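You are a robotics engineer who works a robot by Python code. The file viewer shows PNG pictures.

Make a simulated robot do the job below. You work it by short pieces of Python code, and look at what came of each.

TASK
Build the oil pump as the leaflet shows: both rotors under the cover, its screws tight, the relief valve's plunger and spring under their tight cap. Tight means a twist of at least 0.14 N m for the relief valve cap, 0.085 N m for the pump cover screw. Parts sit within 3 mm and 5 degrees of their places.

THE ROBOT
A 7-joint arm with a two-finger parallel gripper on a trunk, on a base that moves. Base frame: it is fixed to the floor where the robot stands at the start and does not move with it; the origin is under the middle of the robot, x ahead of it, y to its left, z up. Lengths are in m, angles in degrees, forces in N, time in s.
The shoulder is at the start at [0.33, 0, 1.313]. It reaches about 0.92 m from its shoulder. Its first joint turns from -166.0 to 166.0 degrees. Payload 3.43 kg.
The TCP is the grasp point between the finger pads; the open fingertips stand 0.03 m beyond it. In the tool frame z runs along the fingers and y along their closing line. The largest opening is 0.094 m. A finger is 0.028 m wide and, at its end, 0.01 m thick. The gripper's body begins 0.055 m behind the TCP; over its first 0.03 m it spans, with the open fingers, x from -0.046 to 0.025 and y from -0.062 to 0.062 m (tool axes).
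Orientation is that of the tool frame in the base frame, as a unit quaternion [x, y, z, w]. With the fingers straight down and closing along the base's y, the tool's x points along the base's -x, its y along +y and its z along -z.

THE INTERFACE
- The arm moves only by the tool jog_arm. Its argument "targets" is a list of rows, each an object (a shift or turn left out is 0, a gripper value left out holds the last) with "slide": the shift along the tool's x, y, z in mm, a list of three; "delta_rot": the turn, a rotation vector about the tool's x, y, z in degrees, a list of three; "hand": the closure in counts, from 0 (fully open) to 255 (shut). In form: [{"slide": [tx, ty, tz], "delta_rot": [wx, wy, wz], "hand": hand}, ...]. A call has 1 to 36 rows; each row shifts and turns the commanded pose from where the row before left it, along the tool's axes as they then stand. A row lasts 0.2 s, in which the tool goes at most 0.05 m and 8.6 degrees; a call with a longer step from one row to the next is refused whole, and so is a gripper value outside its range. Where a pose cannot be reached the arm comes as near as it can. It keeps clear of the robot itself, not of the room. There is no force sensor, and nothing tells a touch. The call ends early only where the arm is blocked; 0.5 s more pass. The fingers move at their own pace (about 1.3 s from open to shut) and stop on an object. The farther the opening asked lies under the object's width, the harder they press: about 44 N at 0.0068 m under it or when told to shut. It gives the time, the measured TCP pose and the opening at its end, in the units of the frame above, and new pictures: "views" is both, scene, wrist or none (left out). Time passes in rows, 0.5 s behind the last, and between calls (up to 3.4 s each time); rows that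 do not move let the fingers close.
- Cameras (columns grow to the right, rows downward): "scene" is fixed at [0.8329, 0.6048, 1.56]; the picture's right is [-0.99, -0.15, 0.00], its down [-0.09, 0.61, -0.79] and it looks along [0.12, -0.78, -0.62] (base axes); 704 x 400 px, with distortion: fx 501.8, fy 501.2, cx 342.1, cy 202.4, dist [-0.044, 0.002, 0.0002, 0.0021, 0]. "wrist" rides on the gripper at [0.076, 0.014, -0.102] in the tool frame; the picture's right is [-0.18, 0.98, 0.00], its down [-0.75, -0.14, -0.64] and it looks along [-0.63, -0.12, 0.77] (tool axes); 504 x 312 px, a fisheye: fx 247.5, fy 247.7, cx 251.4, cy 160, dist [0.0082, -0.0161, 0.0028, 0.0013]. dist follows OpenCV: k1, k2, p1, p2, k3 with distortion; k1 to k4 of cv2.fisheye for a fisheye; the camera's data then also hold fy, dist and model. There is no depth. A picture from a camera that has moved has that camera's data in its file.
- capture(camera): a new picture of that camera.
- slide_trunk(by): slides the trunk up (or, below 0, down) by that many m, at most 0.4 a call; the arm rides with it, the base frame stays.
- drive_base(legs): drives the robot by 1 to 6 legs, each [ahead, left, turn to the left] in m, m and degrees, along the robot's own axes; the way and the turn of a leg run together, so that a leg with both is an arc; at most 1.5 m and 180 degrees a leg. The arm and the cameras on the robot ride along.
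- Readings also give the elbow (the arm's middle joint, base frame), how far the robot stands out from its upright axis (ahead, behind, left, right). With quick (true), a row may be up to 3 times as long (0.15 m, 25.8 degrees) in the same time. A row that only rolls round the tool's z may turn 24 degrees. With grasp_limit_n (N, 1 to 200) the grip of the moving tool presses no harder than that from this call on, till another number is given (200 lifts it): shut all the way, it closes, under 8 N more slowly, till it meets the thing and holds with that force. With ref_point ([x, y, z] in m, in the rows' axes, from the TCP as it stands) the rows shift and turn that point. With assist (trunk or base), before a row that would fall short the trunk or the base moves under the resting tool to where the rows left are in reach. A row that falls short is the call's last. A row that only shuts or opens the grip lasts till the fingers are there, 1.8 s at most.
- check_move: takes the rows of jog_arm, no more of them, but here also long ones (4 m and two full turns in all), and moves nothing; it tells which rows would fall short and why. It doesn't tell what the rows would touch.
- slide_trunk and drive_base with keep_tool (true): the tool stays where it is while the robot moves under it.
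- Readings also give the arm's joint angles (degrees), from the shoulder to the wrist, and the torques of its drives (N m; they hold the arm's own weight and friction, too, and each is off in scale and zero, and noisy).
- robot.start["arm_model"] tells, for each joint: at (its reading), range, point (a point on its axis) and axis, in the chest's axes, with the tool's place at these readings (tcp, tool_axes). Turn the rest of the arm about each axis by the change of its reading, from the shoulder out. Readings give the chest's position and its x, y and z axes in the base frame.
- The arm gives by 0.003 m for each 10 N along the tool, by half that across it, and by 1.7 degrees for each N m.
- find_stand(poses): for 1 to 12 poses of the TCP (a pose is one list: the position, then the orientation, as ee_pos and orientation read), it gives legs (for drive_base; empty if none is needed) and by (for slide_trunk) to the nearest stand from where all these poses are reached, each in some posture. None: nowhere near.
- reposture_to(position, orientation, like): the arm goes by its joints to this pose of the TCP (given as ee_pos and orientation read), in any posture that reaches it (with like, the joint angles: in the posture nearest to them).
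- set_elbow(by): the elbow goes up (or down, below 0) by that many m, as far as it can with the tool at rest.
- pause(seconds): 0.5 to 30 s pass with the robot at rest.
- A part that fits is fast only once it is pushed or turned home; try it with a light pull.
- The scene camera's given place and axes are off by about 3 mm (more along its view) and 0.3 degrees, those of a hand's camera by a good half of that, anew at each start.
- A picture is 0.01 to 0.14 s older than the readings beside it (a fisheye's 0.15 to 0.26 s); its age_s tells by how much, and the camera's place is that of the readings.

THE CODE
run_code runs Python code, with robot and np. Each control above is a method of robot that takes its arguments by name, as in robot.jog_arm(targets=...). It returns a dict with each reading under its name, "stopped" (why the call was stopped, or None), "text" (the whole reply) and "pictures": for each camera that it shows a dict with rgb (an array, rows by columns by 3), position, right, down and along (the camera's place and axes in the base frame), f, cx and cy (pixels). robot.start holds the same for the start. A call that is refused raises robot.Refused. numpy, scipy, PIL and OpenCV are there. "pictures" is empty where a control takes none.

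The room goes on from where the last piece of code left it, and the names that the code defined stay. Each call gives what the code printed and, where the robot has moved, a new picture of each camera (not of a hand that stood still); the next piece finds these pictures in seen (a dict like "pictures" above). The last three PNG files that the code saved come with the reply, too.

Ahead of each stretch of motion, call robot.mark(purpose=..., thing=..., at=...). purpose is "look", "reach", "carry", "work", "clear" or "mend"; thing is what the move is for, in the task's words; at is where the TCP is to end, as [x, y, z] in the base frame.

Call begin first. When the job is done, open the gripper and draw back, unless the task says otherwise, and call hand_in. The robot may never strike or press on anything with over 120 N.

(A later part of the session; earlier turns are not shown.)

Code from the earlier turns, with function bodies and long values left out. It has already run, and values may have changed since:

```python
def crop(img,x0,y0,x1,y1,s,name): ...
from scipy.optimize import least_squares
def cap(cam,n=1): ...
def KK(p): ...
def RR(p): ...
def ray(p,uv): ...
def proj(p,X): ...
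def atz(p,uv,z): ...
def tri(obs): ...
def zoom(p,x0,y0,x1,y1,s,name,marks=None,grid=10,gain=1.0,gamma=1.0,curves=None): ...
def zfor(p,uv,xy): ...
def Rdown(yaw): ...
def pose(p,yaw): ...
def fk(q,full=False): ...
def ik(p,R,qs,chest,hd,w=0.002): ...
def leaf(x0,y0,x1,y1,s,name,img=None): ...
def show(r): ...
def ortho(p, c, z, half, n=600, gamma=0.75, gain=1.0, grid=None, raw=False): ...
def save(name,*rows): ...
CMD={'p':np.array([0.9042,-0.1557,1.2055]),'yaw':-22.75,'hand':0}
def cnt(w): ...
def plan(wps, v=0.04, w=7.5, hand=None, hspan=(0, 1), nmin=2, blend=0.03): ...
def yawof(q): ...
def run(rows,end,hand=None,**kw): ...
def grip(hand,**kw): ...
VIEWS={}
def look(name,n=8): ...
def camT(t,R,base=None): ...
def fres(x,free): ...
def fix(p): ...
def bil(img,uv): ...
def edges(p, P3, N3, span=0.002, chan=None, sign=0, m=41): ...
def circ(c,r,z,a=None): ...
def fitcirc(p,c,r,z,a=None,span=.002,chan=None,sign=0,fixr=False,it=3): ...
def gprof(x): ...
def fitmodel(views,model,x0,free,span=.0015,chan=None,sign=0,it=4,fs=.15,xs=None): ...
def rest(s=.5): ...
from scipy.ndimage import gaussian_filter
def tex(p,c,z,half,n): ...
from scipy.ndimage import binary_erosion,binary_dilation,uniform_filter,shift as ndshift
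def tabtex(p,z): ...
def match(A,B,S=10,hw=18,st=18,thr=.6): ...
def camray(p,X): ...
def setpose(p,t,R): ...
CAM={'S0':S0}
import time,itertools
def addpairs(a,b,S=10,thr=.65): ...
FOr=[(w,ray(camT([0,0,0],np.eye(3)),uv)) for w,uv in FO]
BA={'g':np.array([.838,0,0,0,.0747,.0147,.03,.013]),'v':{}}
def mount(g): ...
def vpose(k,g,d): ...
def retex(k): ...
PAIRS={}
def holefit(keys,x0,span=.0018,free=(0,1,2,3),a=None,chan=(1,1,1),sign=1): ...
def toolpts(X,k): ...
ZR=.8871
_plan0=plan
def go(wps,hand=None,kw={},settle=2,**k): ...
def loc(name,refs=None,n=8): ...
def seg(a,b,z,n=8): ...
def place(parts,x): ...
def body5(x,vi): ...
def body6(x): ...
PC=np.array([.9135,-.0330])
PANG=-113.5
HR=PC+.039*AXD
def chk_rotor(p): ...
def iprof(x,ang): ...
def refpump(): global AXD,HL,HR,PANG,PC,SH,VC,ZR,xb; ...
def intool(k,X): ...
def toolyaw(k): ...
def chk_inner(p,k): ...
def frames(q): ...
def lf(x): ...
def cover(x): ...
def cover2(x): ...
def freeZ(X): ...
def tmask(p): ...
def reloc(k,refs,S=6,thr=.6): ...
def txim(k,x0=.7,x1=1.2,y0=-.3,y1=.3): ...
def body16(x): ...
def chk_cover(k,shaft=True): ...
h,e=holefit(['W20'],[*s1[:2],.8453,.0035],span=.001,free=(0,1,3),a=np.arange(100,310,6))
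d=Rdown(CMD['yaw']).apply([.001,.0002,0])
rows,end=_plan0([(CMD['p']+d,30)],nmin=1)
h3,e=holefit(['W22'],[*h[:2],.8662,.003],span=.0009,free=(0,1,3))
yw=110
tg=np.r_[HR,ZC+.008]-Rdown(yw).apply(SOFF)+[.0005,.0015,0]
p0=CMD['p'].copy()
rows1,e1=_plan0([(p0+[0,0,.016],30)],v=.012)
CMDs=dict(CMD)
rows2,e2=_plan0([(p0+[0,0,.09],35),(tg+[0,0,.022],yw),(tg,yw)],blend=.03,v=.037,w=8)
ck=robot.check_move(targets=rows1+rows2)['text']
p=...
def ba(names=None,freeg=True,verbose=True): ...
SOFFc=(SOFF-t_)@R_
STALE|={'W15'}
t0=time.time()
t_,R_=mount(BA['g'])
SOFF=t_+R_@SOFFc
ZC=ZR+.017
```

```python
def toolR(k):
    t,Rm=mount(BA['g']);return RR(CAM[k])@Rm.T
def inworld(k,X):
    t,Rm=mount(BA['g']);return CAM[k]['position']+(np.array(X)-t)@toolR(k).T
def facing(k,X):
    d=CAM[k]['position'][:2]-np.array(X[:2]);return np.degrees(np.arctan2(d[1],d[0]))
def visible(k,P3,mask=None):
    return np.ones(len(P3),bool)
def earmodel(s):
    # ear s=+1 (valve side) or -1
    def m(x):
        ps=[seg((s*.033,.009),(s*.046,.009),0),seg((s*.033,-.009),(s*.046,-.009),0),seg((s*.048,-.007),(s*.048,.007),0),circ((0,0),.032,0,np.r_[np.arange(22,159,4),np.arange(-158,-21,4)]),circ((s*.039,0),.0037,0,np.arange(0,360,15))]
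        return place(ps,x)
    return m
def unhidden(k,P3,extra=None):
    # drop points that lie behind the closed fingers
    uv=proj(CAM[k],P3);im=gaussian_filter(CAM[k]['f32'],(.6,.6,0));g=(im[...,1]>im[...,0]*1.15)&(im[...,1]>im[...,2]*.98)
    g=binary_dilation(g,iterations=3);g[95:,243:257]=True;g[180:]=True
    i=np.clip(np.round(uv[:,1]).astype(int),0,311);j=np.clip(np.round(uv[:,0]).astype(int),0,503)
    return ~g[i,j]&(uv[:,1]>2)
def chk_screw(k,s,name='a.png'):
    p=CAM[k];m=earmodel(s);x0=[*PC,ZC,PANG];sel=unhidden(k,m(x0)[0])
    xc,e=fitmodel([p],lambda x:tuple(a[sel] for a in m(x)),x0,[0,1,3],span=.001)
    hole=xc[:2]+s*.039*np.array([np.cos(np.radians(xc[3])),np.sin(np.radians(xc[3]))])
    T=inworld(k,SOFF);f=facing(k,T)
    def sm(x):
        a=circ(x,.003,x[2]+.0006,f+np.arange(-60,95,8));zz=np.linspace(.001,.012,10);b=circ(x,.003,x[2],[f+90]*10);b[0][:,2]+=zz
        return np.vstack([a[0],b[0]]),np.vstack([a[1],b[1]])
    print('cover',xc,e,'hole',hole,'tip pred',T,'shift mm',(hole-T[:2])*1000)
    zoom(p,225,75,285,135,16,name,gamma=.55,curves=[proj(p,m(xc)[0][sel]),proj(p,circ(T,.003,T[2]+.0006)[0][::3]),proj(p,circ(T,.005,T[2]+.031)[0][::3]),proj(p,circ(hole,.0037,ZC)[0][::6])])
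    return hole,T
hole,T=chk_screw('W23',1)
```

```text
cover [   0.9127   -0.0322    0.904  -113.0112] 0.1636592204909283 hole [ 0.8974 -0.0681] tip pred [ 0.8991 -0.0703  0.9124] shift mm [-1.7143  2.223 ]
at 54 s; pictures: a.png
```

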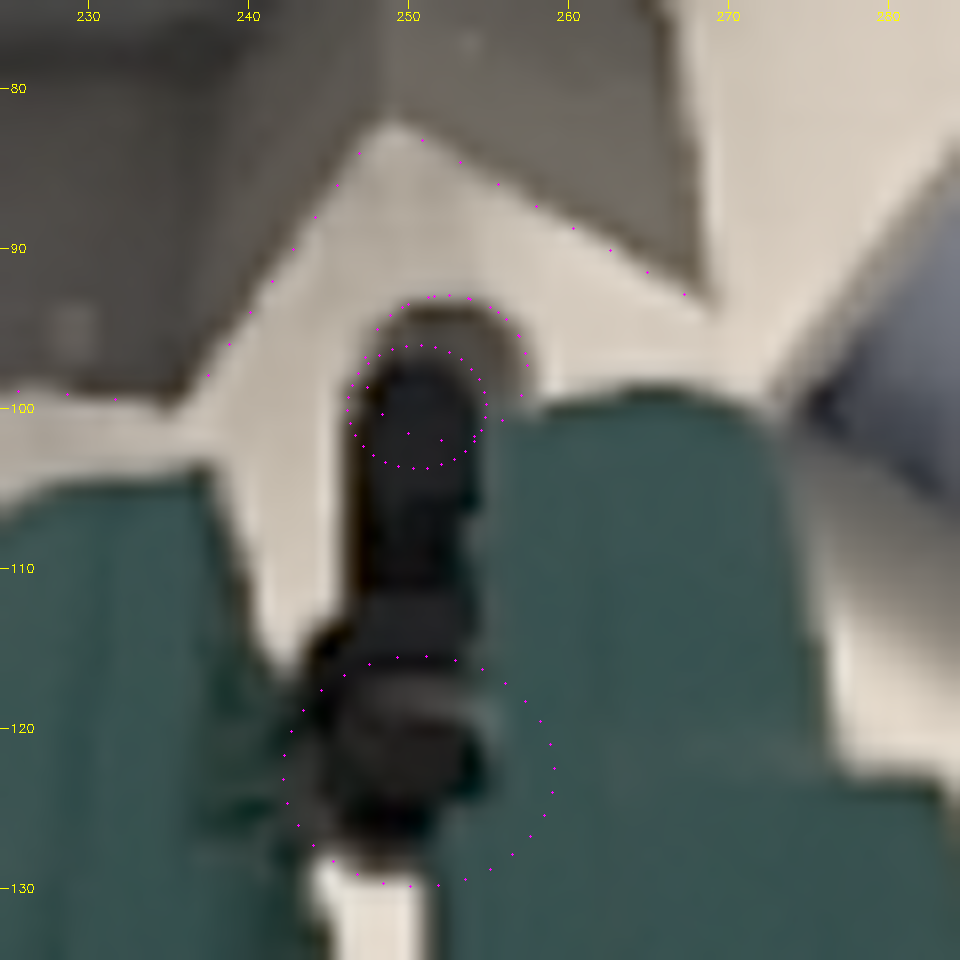

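```python
d=np.r_[(hole-T[:2])*.85,ZC+.0015-T[2]]
go([(CMD['p']+d,110)],v=.004)
p=loc('W24',['W23','W16','W9','W11','W1','S0'])
hole,T=chk_screw('W24',1)
```

```text
t 55.2 stopped None cmd [ 0.8974 -0.0653  0.9637] 110.0 err mm [0.2 0.2 0.6] yaw 110.36 tilt [-0.03  0.16] w 0.0081 
   q [-99.4, 64.8, 98.0, 120.7, -64.3, -96.3, -154.5] tq [0.15, 14.34, -7.13, 2.66, -0.95, 0.06, 0.05] chest [0.5701, -0.1289, 1.3132]
W24 cam in cmd tool [  75.54   12.58 -103.23] along [-0.6327 -0.1172  0.7654] right [-0.182   0.9834  0.0001]
  W24 dev mm [0.31 0.48 0.32] deg [0.2  0.02 0.25] sd [0.19 0.13 0.11]
  median resid 0.31 n 421
cover [   0.9126   -0.0323    0.904  -113.0128] 0.1722021166491241 hole [ 0.8973 -0.0682] tip pred [ 0.8979 -0.0674  0.9056] shift mm [-0.6216 -0.7857]
at 55 s; pictures: scene, wrist, a.png
```

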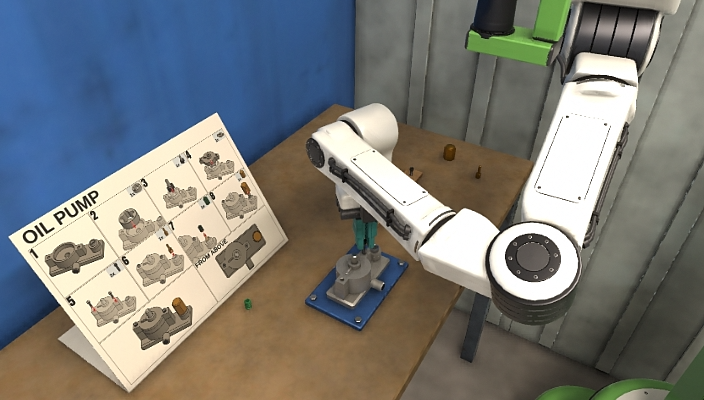

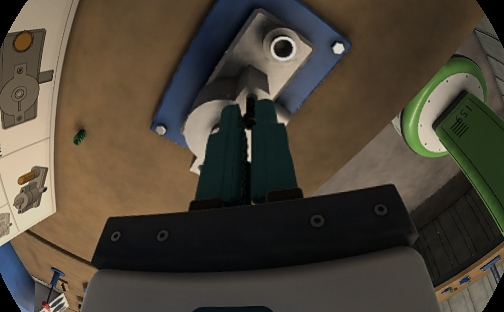

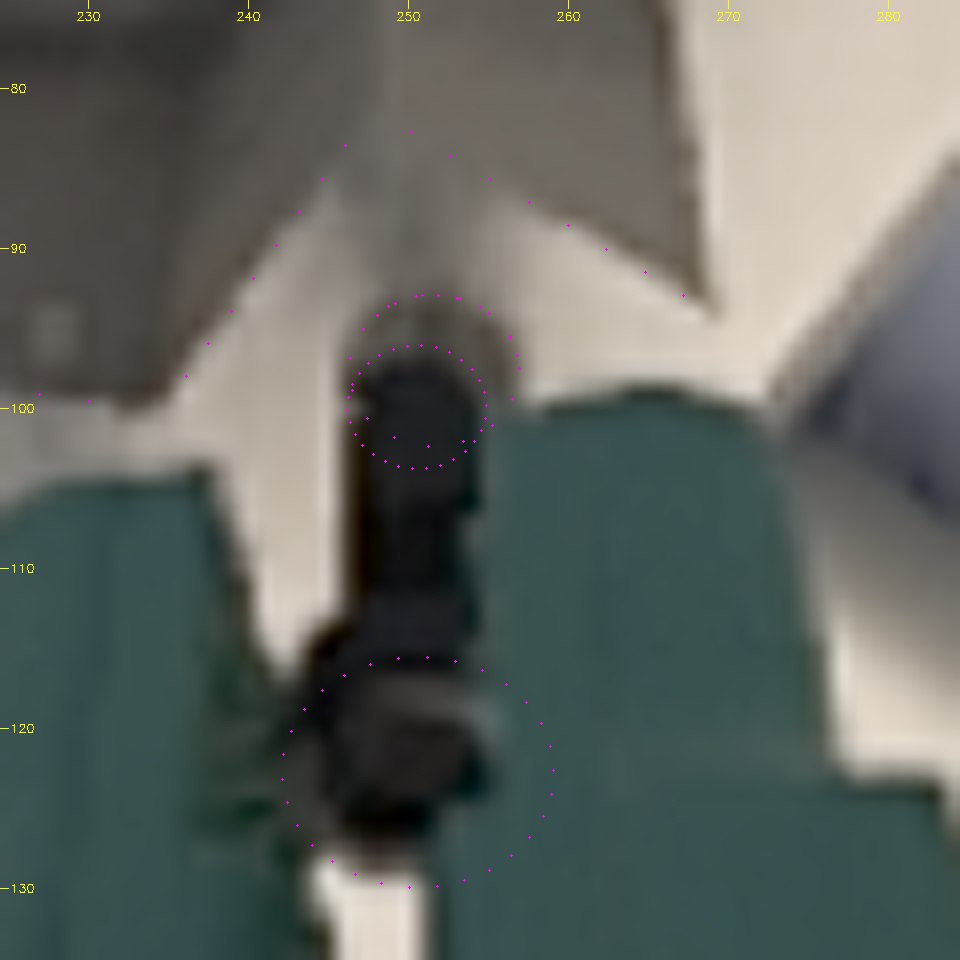

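```python
a=CMD['p']+[-.0006,-.0008,-.0005]
go([(a,110),(a+[0,0,-.007],110)],v=.003,blend=.0005)
p=loc('W25',['W23','W24','W16','W9','W11','W1','S0'])
hole,T=chk_screw('W25',1)
```

```text
t 56.7 stopped None cmd [ 0.8968 -0.0661  0.9562] 110.0 err mm [-0.1 -0.2  0.9] yaw 110.2 tilt [-0.03  0.16] w 0.0081 
   q [-99.7, 64.1, 99.1, 120.3, -63.2, -95.7, -154.3] tq [0.15, 14.68, -6.5, 2.9, -0.94, 0.01, 0.0] chest [0.5701, -0.1289, 1.3132]
W25 cam in cmd tool [  75.9    13.35 -102.73] along [-0.6334 -0.1146  0.7652] right [-0.1801  0.9837 -0.0018]
  W25 dev mm [-0.22 -0.22 -0.4 ] deg [0.17 0.07 0.26] sd [0.14 0.1  0.08]
  median resid 0.274 n 614
cover [   0.9126   -0.0321    0.904  -113.1846] 0.21930601082046547 hole [ 0.8973 -0.068 ] tip pred [ 0.8968 -0.0689  0.8974] shift mm [0.5301 0.9393]
at 57 s; pictures: scene, wrist, a.png
```

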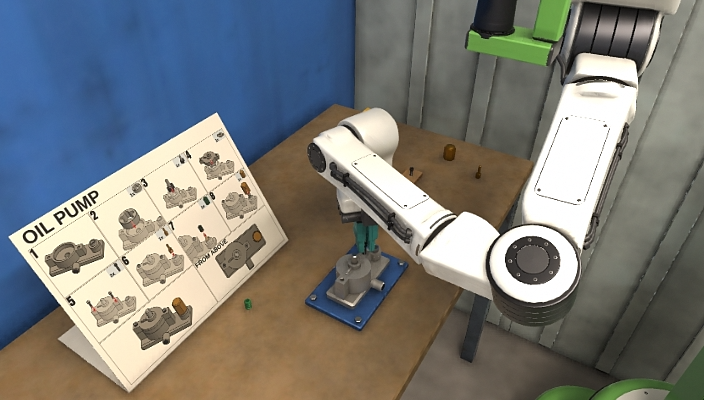

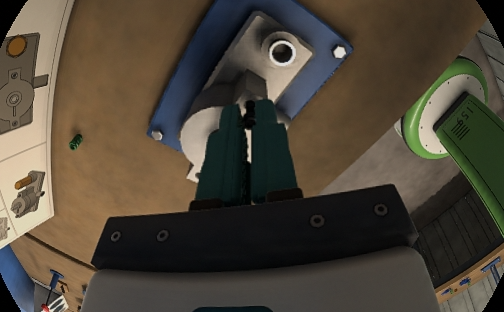

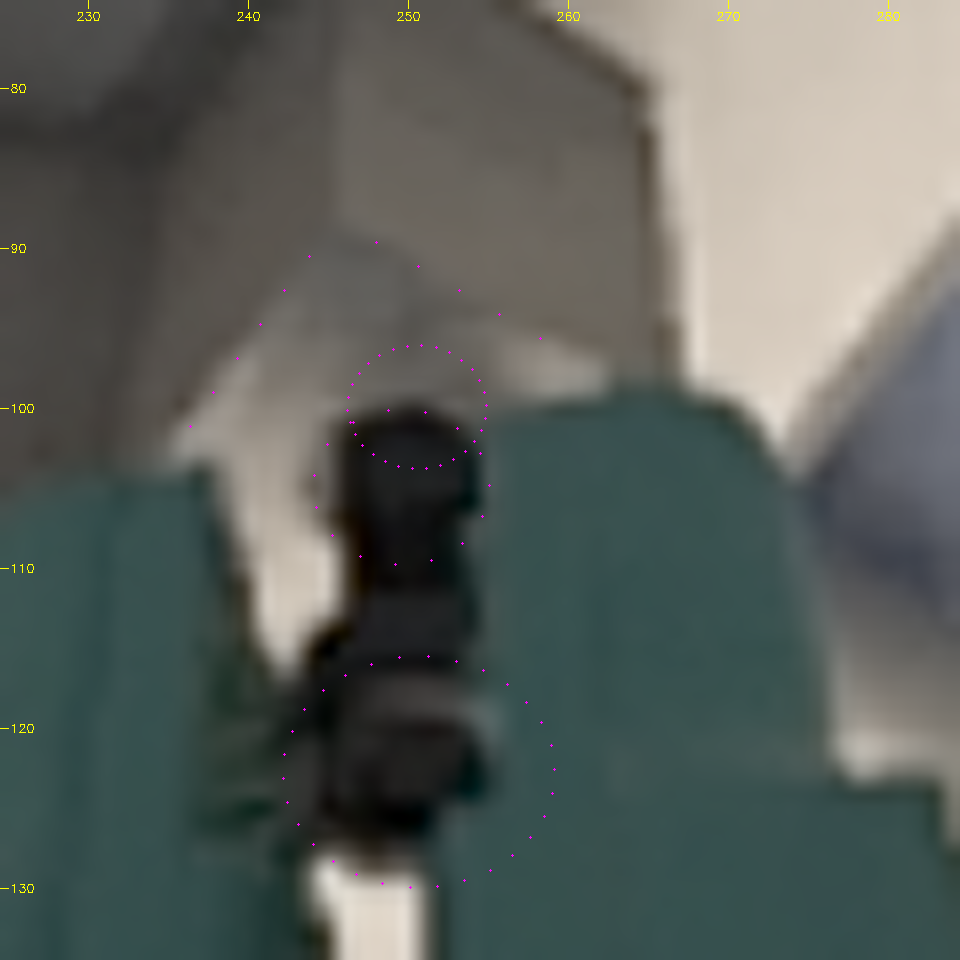

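```python
a=CMD['p']+[.0002,.0004,-.001]
go([(a,110),(a+[0,0,-.0118],110)],v=.0035,blend=.0005)
p=loc('W26',['W23','W24','W25','W9','W11','W1','S0'])
hole,T=chk_screw('W26',1)
```

```text
t 58.4 stopped None cmd [ 0.897  -0.0657  0.9434] 110.0 err mm [-0.3  0.5  1.5] yaw 110.36 tilt [-0.03  0.16] w 0.0081 
   q [-100.2, 63.3, 100.3, 119.5, -61.8, -94.8, -153.6] tq [0.17, 13.94, -6.55, 2.62, -0.83, 0.13, 0.09] chest [0.5701, -0.1289, 1.3132]
W26 cam in cmd tool [  75.14   13.39 -103.93] along [-0.6323 -0.1156  0.766 ] right [-0.1777  0.9841  0.0018]
  W26 dev mm [-0.36 -0.13  0.45] deg [0.21 0.07 0.28] sd [0.12 0.09 0.07]
  median resid 0.266 n 661
cover [   0.9126   -0.0323    0.904  -109.7957] 0.17489378605884595 hole [ 0.8994 -0.069 ] tip pred [ 0.8968 -0.0684  0.8855] shift mm [ 2.5903 -0.6145]
at 58 s; pictures: scene, wrist, a.png
```

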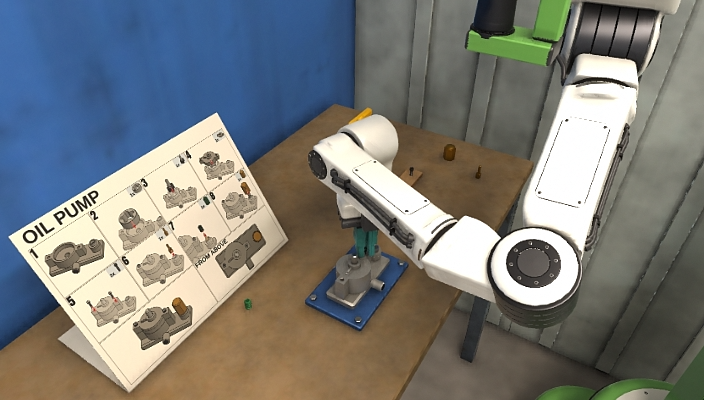

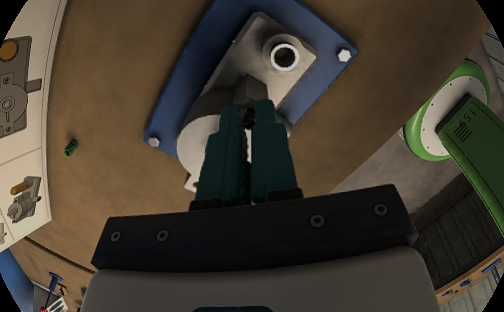

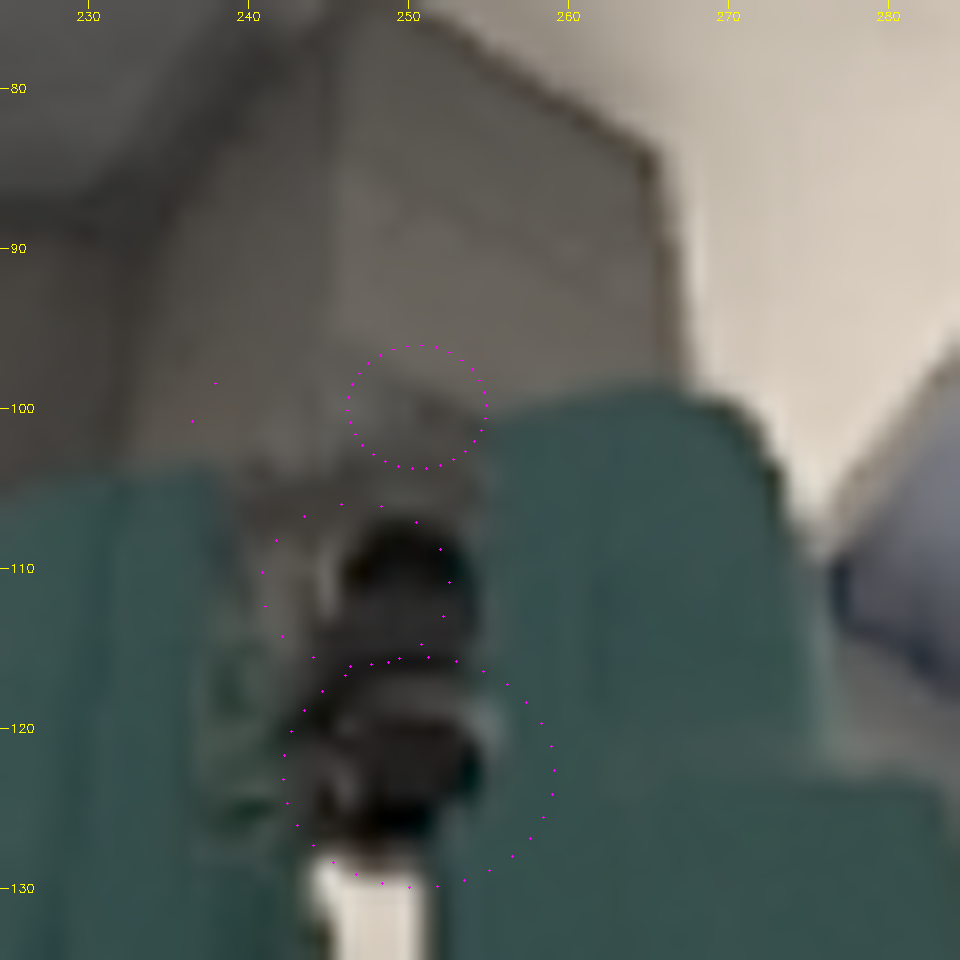

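```python
go([(CMD['p']+[.0002,.0001,-.0025],110)],v=.002)
p=loc('W27',['W23','W24','W25','W26','W9','W1','S0'])
print(inworld('W27',SOFF))
save('a.png',[zoom(CAM[k],225,85,275,135,12,None,gamma=.55) for k in ('W26','W27')])
```

```text
t 59.5 stopped None cmd [ 0.8972 -0.0656  0.9409] 110.0 err mm [-1.2  0.3  0.4] yaw 110.2 tilt [-0.03  0.16] w 0.0081 
   q [-100.2, 63.1, 100.7, 119.3, -61.5, -94.6, -153.4] tq [0.52, 14.28, -7.35, 3.17, -0.85, 0.41, 0.06] chest [0.5701, -0.1288, 1.3132]
W27 cam in cmd tool [  75.9    14.52 -102.53] along [-0.6348 -0.1153  0.764 ] right [-0.1802  0.9837 -0.0013]
  W27 dev mm [-0.69  0.13 -0.04] deg [0.2  0.08 0.29] sd [0.11 0.08 0.06]
  median resid 0.263 n 721
[ 0.8967 -0.068   0.8825]
at 60 s; pictures: scene, wrist, a.png
```

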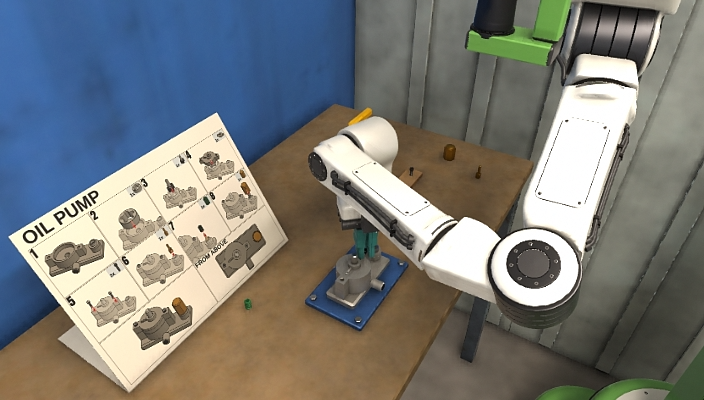

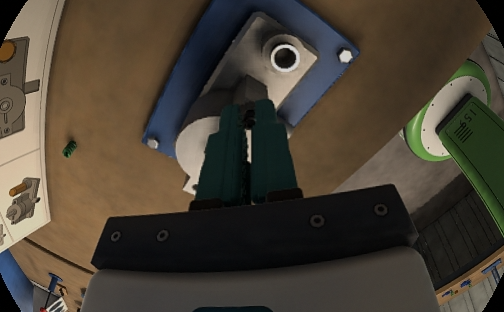

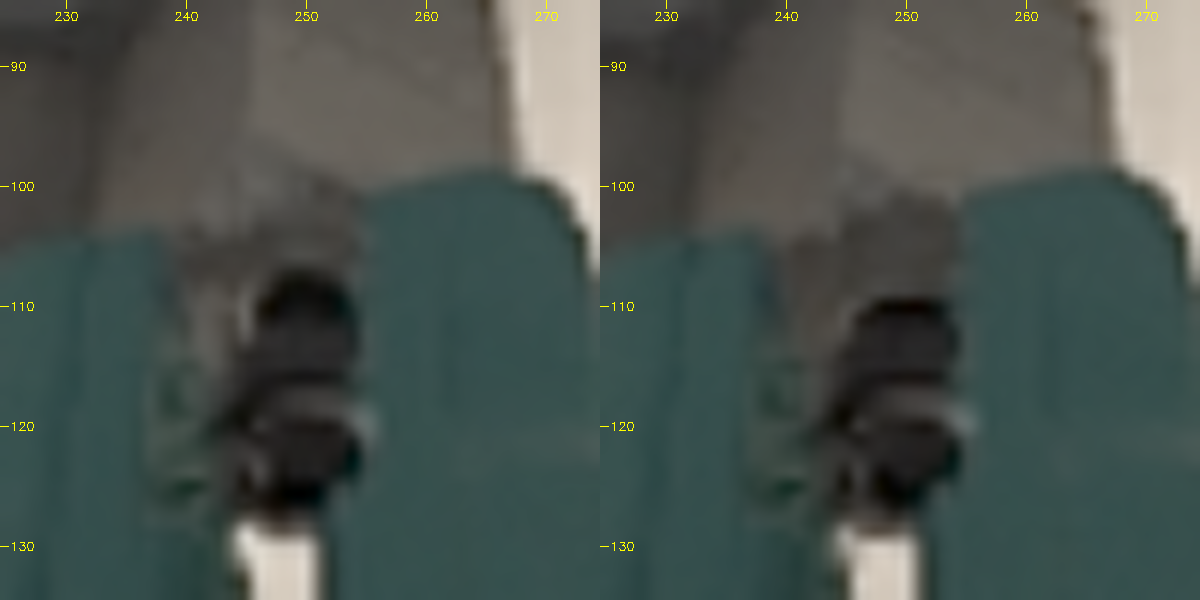

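```python
go([(CMD['p']+[.0002,0,-.002],110)],v=.002)
p=loc('W28',['W23','W24','W25','W26','W27','W9','S0'])
print(inworld('W28',SOFF))
S28=setpose(cap('scene',8),CAM['S0']['position'],RR(CAM['S0']))
save('a.png',[zoom(CAM[k],225,85,275,135,12,None,gamma=.55) for k in ('W27','W28')])
zoom(S28,340,225,390,275,18,'b.png',gamma=.7)
```

```text
t 60.6 stopped None cmd [ 0.8974 -0.0656  0.9389] 110.0 err mm [-1.3  0.3  2.4] yaw 110.2 tilt [-0.09  0.07] w 0.0081 
   q [-100.2, 63.1, 100.6, 119.2, -61.6, -94.6, -153.3] tq [0.46, 13.97, -7.15, 1.73, -0.17, 0.64, 0.13] chest [0.5699, -0.1289, 1.3133]
W28 cam in cmd tool [  75.77   14.58 -104.53] along [-0.6344 -0.1146  0.7645] right [-0.1811  0.9835 -0.0028]
  W28 dev mm [-0.83  0.1   1.9 ] deg [0.2  0.17 0.25] sd [0.1  0.06 0.05]
  median resid 0.242 n 724
[ 0.8966 -0.0681  0.8824]
at 61 s; pictures: scene, wrist, a.png, b.png
```

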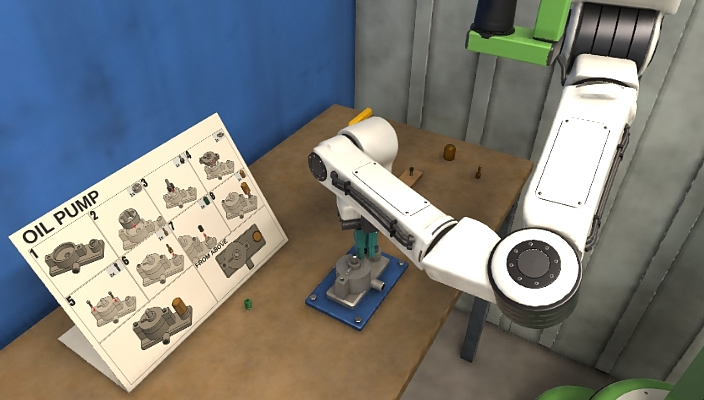

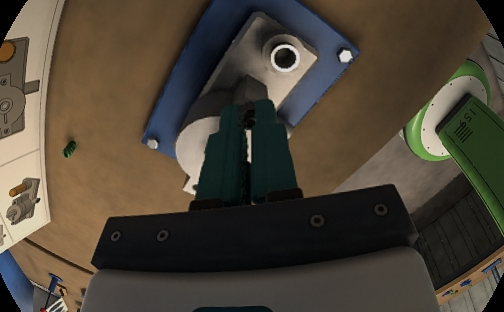

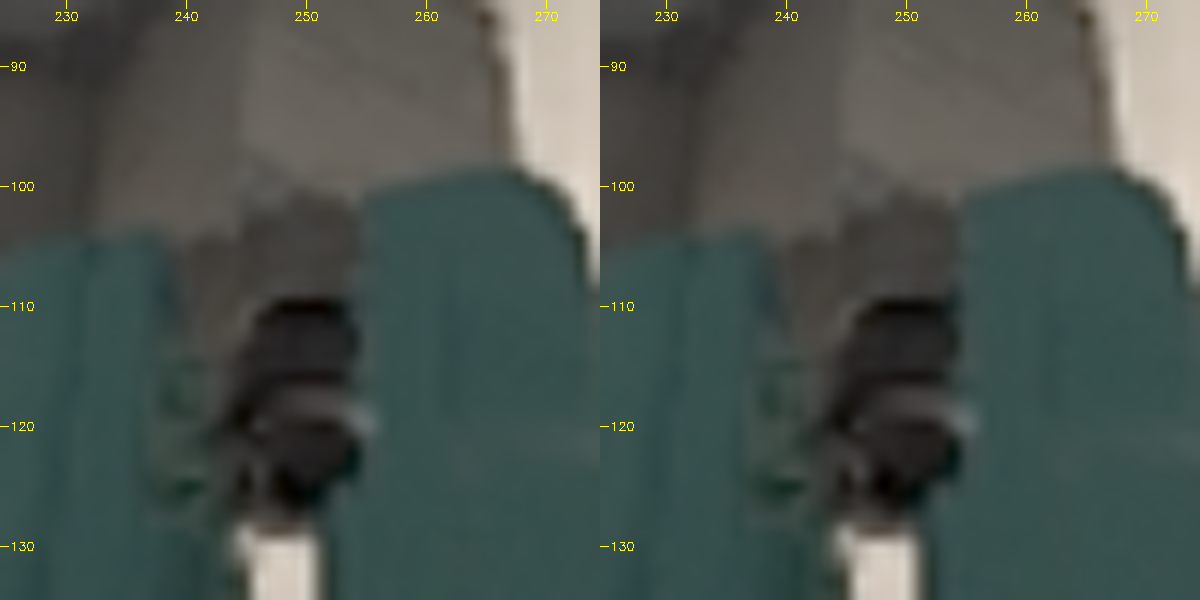

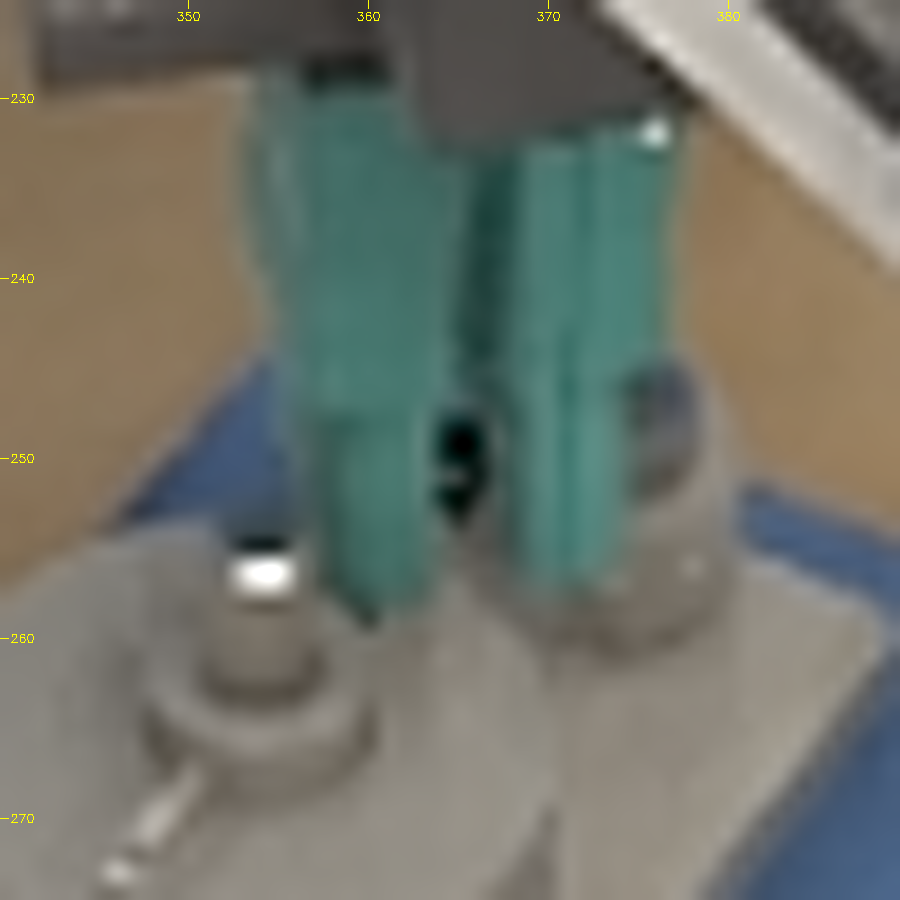

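```python
def roll(deg,ref=(0,0),dz=0.,step=15,settle=2,kw={},hand=None,pre=[],post=[]):
    # deg>0: clockwise seen from above, about the tool-frame point ref
    n=max(2,int(np.ceil(abs(deg)/step+1)));prof=np.ones(n)
    if n>=4: prof[[0,-1]]=.5
    prof/=prof.sum();ref3=np.array([ref[0],ref[1],0.])
    S=CMD['p']+Rdown(CMD['yaw']).apply(ref3);y2=CMD['yaw']-deg
    end=np.r_[S-Rdown(y2).apply(ref3)+[0,0,dz],y2]
    rows=[{'delta_rot':[0,0,float(deg*f)]} for f in prof]
    if dz:
        for r_,f in zip(rows,prof): r_['slide']=[0,0,float(-dz*1000*f)]
    if hand is not None: rows[0]['hand']=hand
    k=dict(kw)
    if np.any(ref3): k['ref_point']=[float(x) for x in ref3]
    return run(pre+rows+post+[{}]*settle,end,hand,**k)
robot.mark(purpose='work',thing='pump cover screw',at=list(map(float,CMD['p'])))
roll(135,SOFF[:2])
p=loc('W29',['W5b','W6','W8','W11','W13','W9','S0','W0'])
print(inworld('W29',SOFF))
zoom(p,190,50,320,170,8,'a.png',gamma=.6,curves=[proj(p,cover([*PC,ZC,PANG,.0037])[0])])
```

```text
t 63.1 stopped None cmd [ 0.8998 -0.0702  0.9389] -25.0 err mm [-1.   1.4  1.9] yaw -25.18 tilt [-0.34  0.07] w 0.0081 
   q [-90.7, 83.4, 113.8, 117.7, -72.5, -72.8, -28.7] tq [1.22, 15.89, -7.1, 1.34, -0.82, 0.7, 0.09] chest [0.57, -0.1288, 1.3136]
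W29 cam in cmd tool [  76.34   14.24 -105.43] along [-0.6265 -0.1164  0.7706] right [-0.1846  0.9828 -0.0016]
  W29 dev mm [0.01 0.7  1.43] deg [0.08 0.2  0.66] sd [0.08 0.09 0.05]
  median resid 0.223 n 815
[ 0.8974 -0.0676  0.882 ]
at 63 s; pictures: scene, wrist, a.png
```

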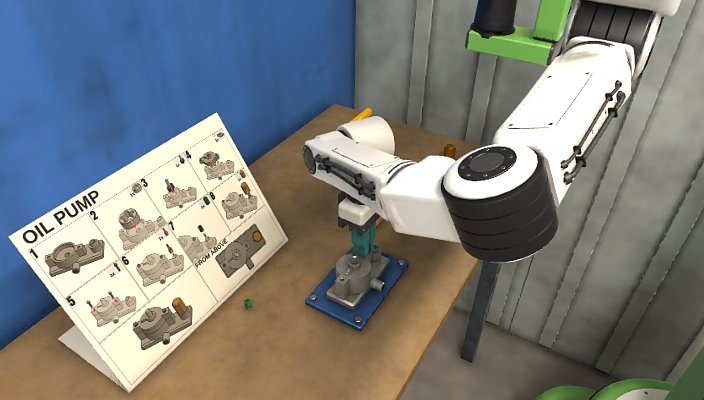

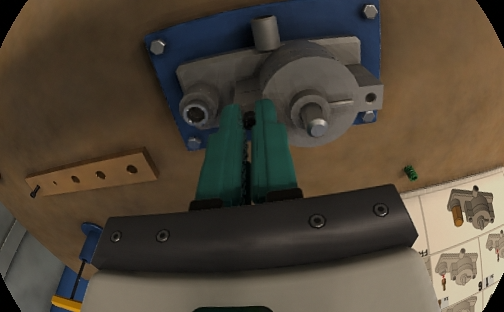

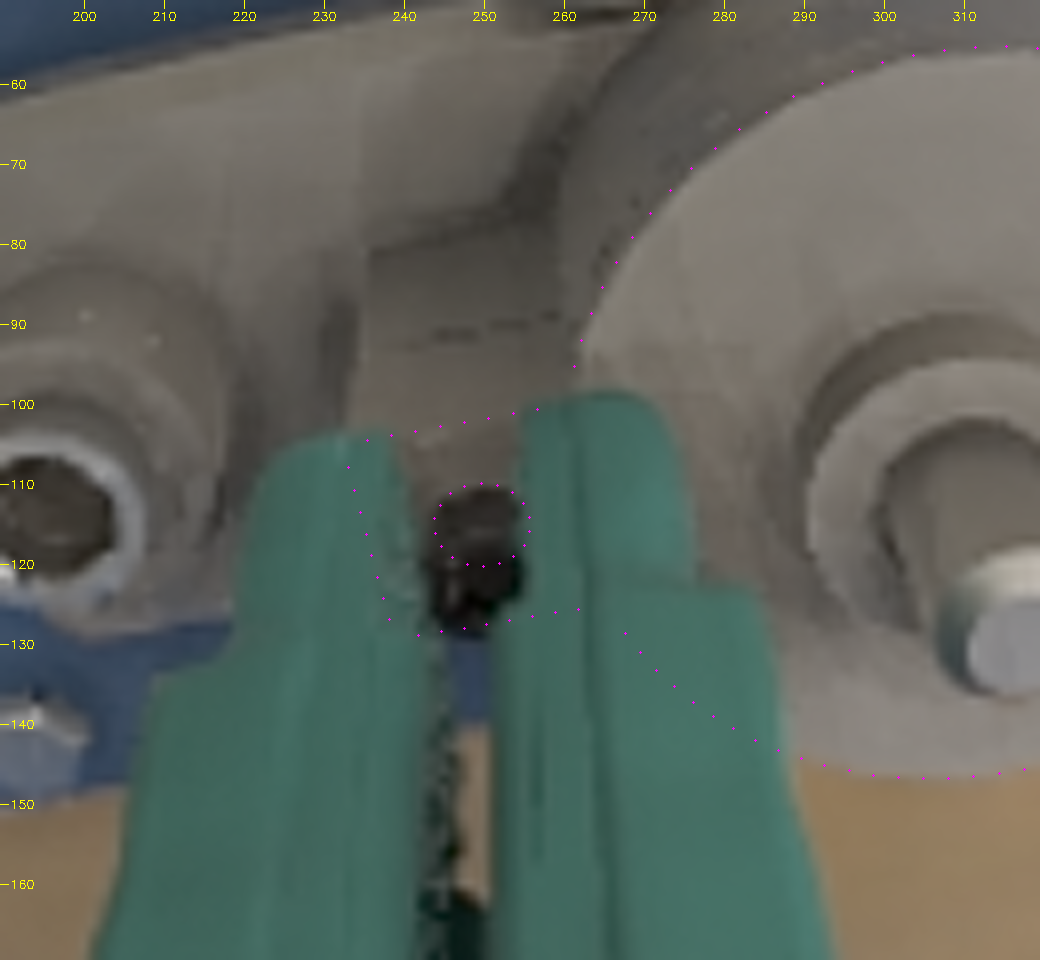

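```python
roll(185,SOFF[:2],dz=-.0003)
p=loc('W30',['W5b','W11','W13','W16','W23','W24','W9','S0','W0','W1'])
print(inworld('W30',SOFF))
zoom(p,170,50,320,170,8,'a.png',gamma=.6,curves=[proj(p,cover([*PC,ZC,PANG,.0037])[0])])
```

```text
t 66.4 stopped None cmd [ 0.8957 -0.0664  0.9386] -210.0 err mm [-0.1  0.1  2.5] yaw 149.98 tilt [-0.19  0.17] w 0.0081 
   q [-89.8, 86.4, 116.4, 118.2, -73.6, -69.2, 155.1] tq [-0.04, 17.57, -6.65, -0.08, -0.21, 0.14, 0.08] chest [0.5708, -0.1287, 1.3132]
W30 cam in cmd tool [  75.75   15.13 -105.03] along [-0.6355 -0.1191  0.7629] right [-0.1852  0.9828 -0.0007]
  W30 dev mm [-0.82 -0.17  1.19] deg [0.27 0.24 0.59] sd [0.15 0.13 0.05]
  median resid 0.383 n 595
[ 0.8966 -0.0683  0.8814]
at 66 s; pictures: scene, wrist, a.png
```

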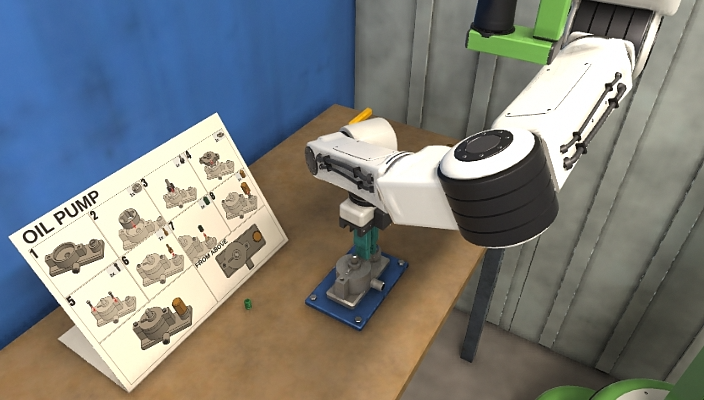

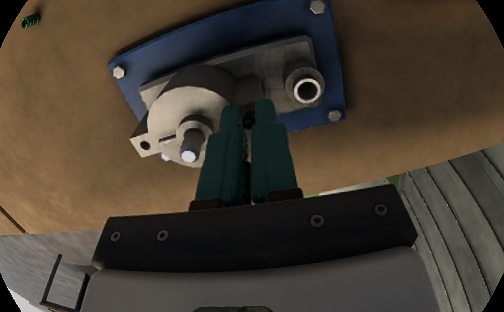

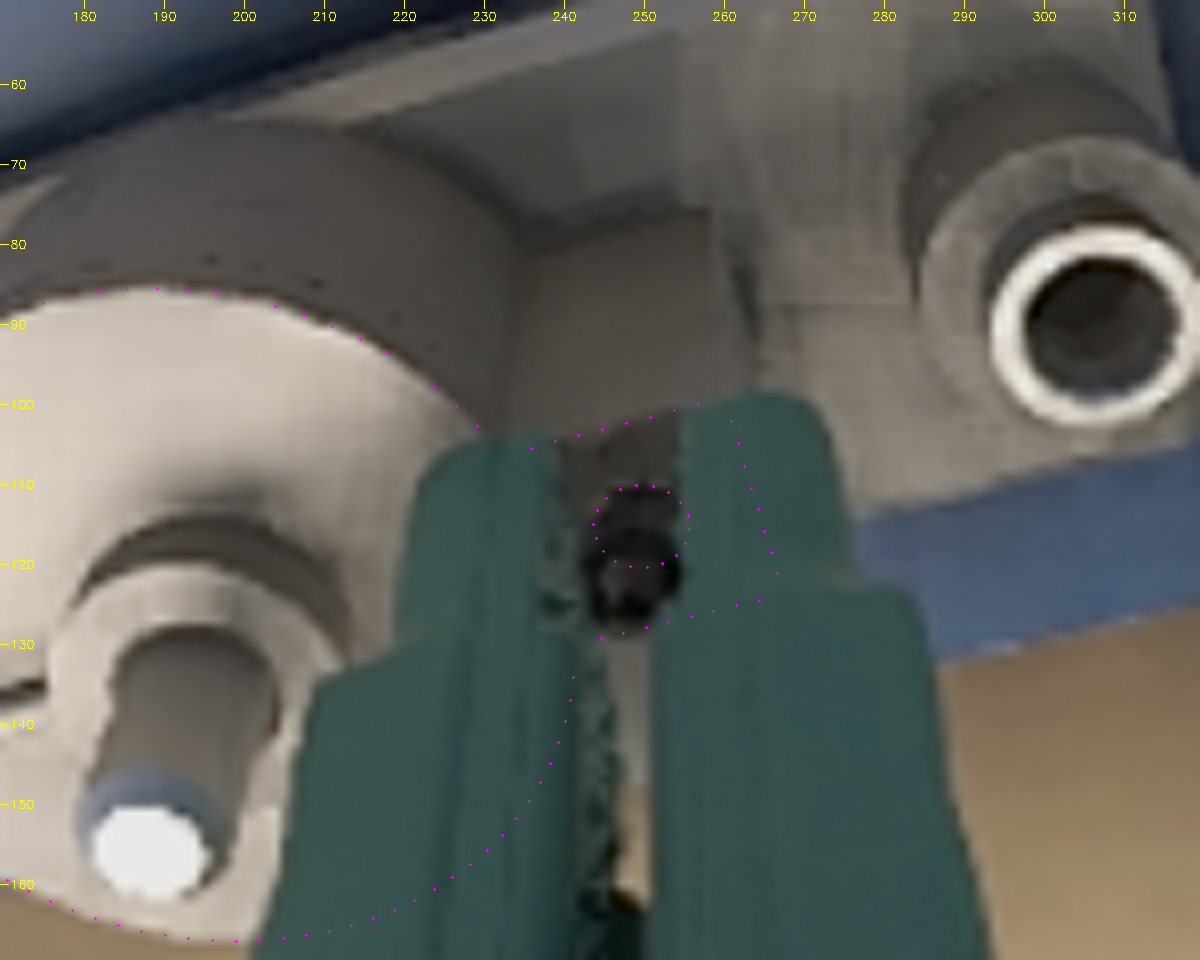

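```python
def shiftrow(tg):
    return {'slide':[float(x) for x in Rdown(CMD['yaw']).inv().apply(np.array(tg)-CMD['p'])*1000]}
def back(deg,tg,w=.015,step=22,post=[],hand=None,settle=2):
    pre=[{'hand':cnt(w)},shiftrow(tg)];CMD['p']=np.array(tg,float);CMD['hand']=cnt(w)
    r=roll(-deg,step=step,pre=pre,post=post,settle=settle)
    if hand is not None: CMD['hand']=hand
    return r
back(320,[.8974,-.0681,.9402])
p=loc('W31',['W23','W24','W25','W26','W27','W28','W9','S0'])
print(intool('W31',[*HR,.9124]))
zoom(p,215,85,285,145,14,'a.png',gamma=.5,curves=[proj(p,circ(HR,.005,.9124)[0][::3])])
```

```text
t 71.0 stopped None cmd [ 0.8974 -0.0681  0.9402] 110.0 err mm [-0.7  0.7  1.7] yaw 110.2 tilt [-0.25  0.04] w 0.0156 
   q [-102.9, 52.4, 94.4, 119.7, -54.8, -104.7, -146.6] tq [0.68, 13.34, -5.79, 3.83, -0.88, 0.08, 0.07] chest [0.5708, -0.1288, 1.3125]
W31 cam in cmd tool [  74.62   13.11 -104.2 ] along [-0.6326 -0.1132  0.7661] right [-0.1822  0.9833 -0.0052]
  W31 dev mm [-0.01  0.3  -0.27] deg [ 0.09  0.19 -0.01] sd [0.11 0.07 0.06]
  median resid 0.255 n 860
[0.0002 0.0002 0.0275]
at 71 s; pictures: scene, wrist, a.png
```

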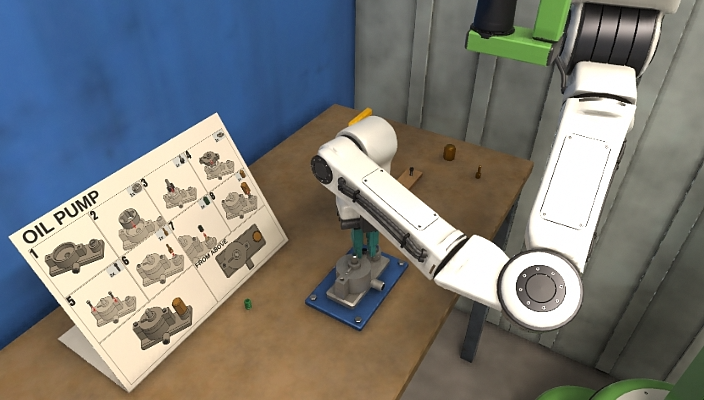

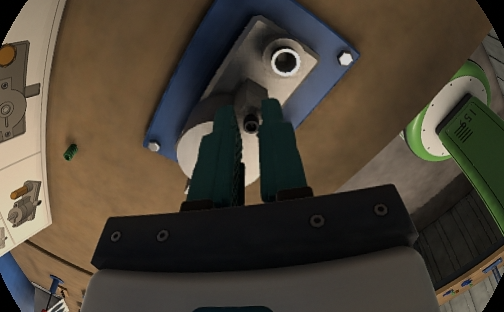

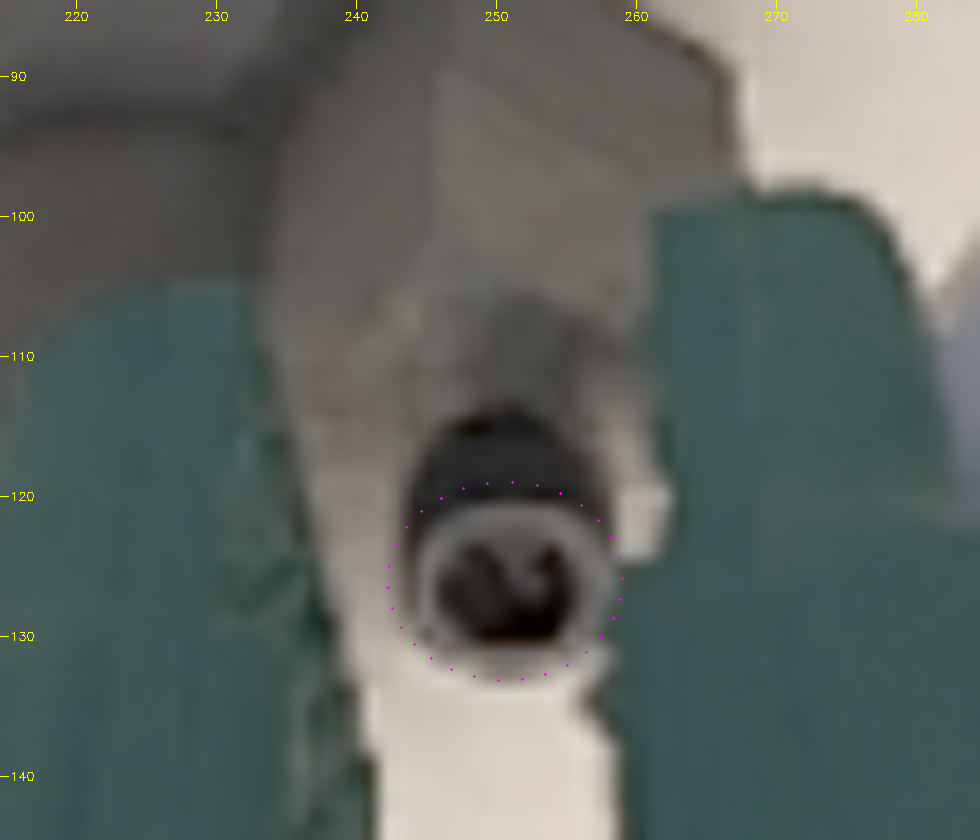

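```python
def stroke(deg,dz,step=20,**k):
    CMD['hand']=255
    return roll(deg,dz=dz,step=step,pre=[{'hand':255}],**k)
stroke(325,-.001)
p=loc('W32',['W30','W5b','W11','W23','W24','W9','S0','W0','W1'])
print(intool('W32',[*HR,.9115]))
save('a.png',[zoom(CAM[k],225,95,275,145,12,None,gamma=.55) for k in ('W30','W32')])
```

```text
t 75.8 stopped None cmd [ 0.8974 -0.0681  0.9392] -215.0 err mm [-0.7  0.6  1.5] yaw 144.62 tilt [-0.22  0.07] w 0.0087 
   q [-90.2, 85.3, 115.4, 118.0, -73.2, -70.4, 160.9] tq [0.48, 17.45, -7.83, 0.35, -0.45, 0.42, 0.12] chest [0.5707, -0.1288, 1.3121]
W32 cam in cmd tool [  75.     14.01 -103.5 ] along [-0.6323 -0.1242  0.7647] right [-0.1926  0.9813  0.0002]
  W32 dev mm [-0.2   0.17 -0.28] deg [0.2  0.09 0.13] sd [0.1  0.08 0.05]
  median resid 0.338 n 870
[0.0001 0.0002 0.0274]
at 76 s; pictures: scene, wrist, a.png
```

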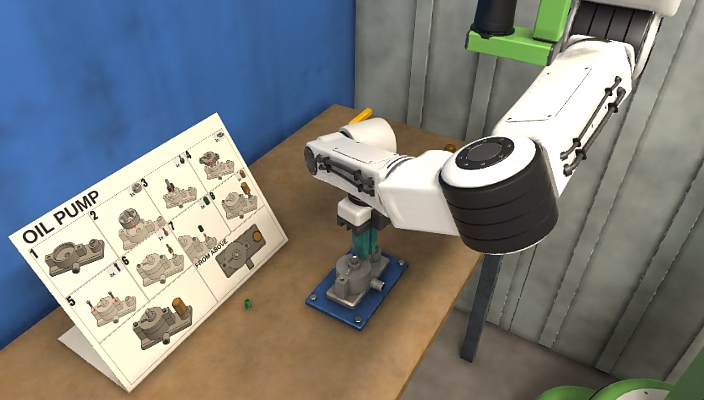

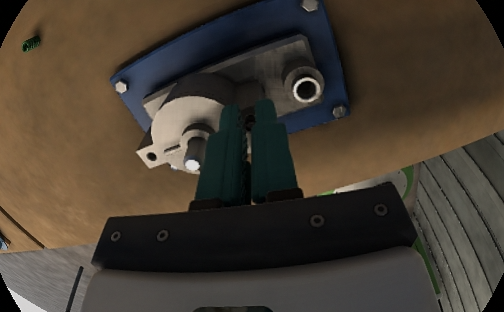

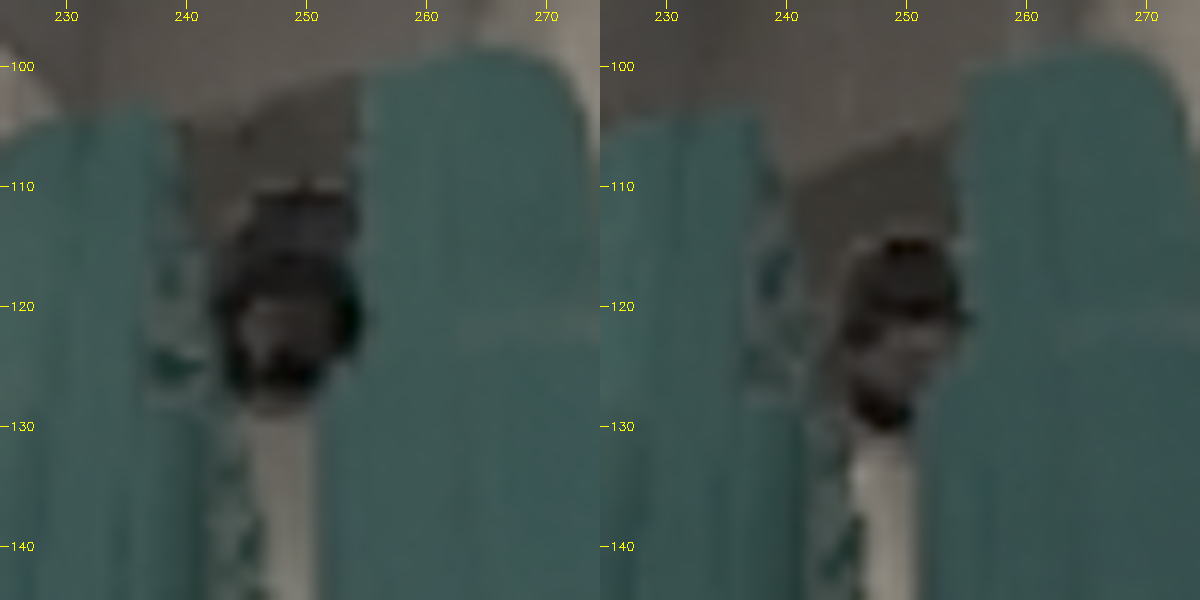

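```python
back(325,[.8974,-.0681,.9398])
p=loc('W33',['W31','W23','W24','W25','W26','W27','W28','W9','S0'])
def headz(k,H,z0):
    f=facing(k,H)
    def m(x):
        a=circ(x,.0042,x[2],f+np.arange(-50,51,8));return a
    x,e=fitmodel([CAM[k]],m,[*H,z0],[2],span=.001,chan=(1,1,1),sign=-1);return x[2],e
for k in ('W31','W33'): print(k,headz(k,HR,.9118))
save('a.png',[ortho(CAM[k],HR,z,.008,n=600,gamma=.55) for k,z in (('W31',.9124),('W33',.9114))],[zoom(CAM[k],230,105,270,145,15,None,gamma=.55) for k in ('W31','W33')])
```

```text
t 80.5 stopped None cmd [ 0.8974 -0.0681  0.9398] 110.0 err mm [-1.2  1.5  0.4] yaw 110.2 tilt [0.07 0.09] w 0.0156 
   q [-103.3, 52.6, 95.1, 119.8, -54.5, -103.8, -146.6] tq [0.2, 12.29, -6.24, 3.75, -0.93, 0.0, 0.18] chest [0.5706, -0.1294, 1.3154]
W33 cam in cmd tool [  73.93   13.82 -103.  ] along [-0.6316 -0.1186  0.7662] right [-0.1819  0.9833  0.0023]
  W33 dev mm [ 0.15  0.67 -0.98] deg [ 0.06 -0.24  0.21] sd [0.09 0.07 0.06]
  median resid 0.236 n 968
W31 (np.float64(0.9126387925297695), np.float64(0.17914712527235485))
W33 (np.float64(0.9118531422648538), np.float64(0.18811232781631482))
at 81 s; pictures: scene, wrist, a.png
```

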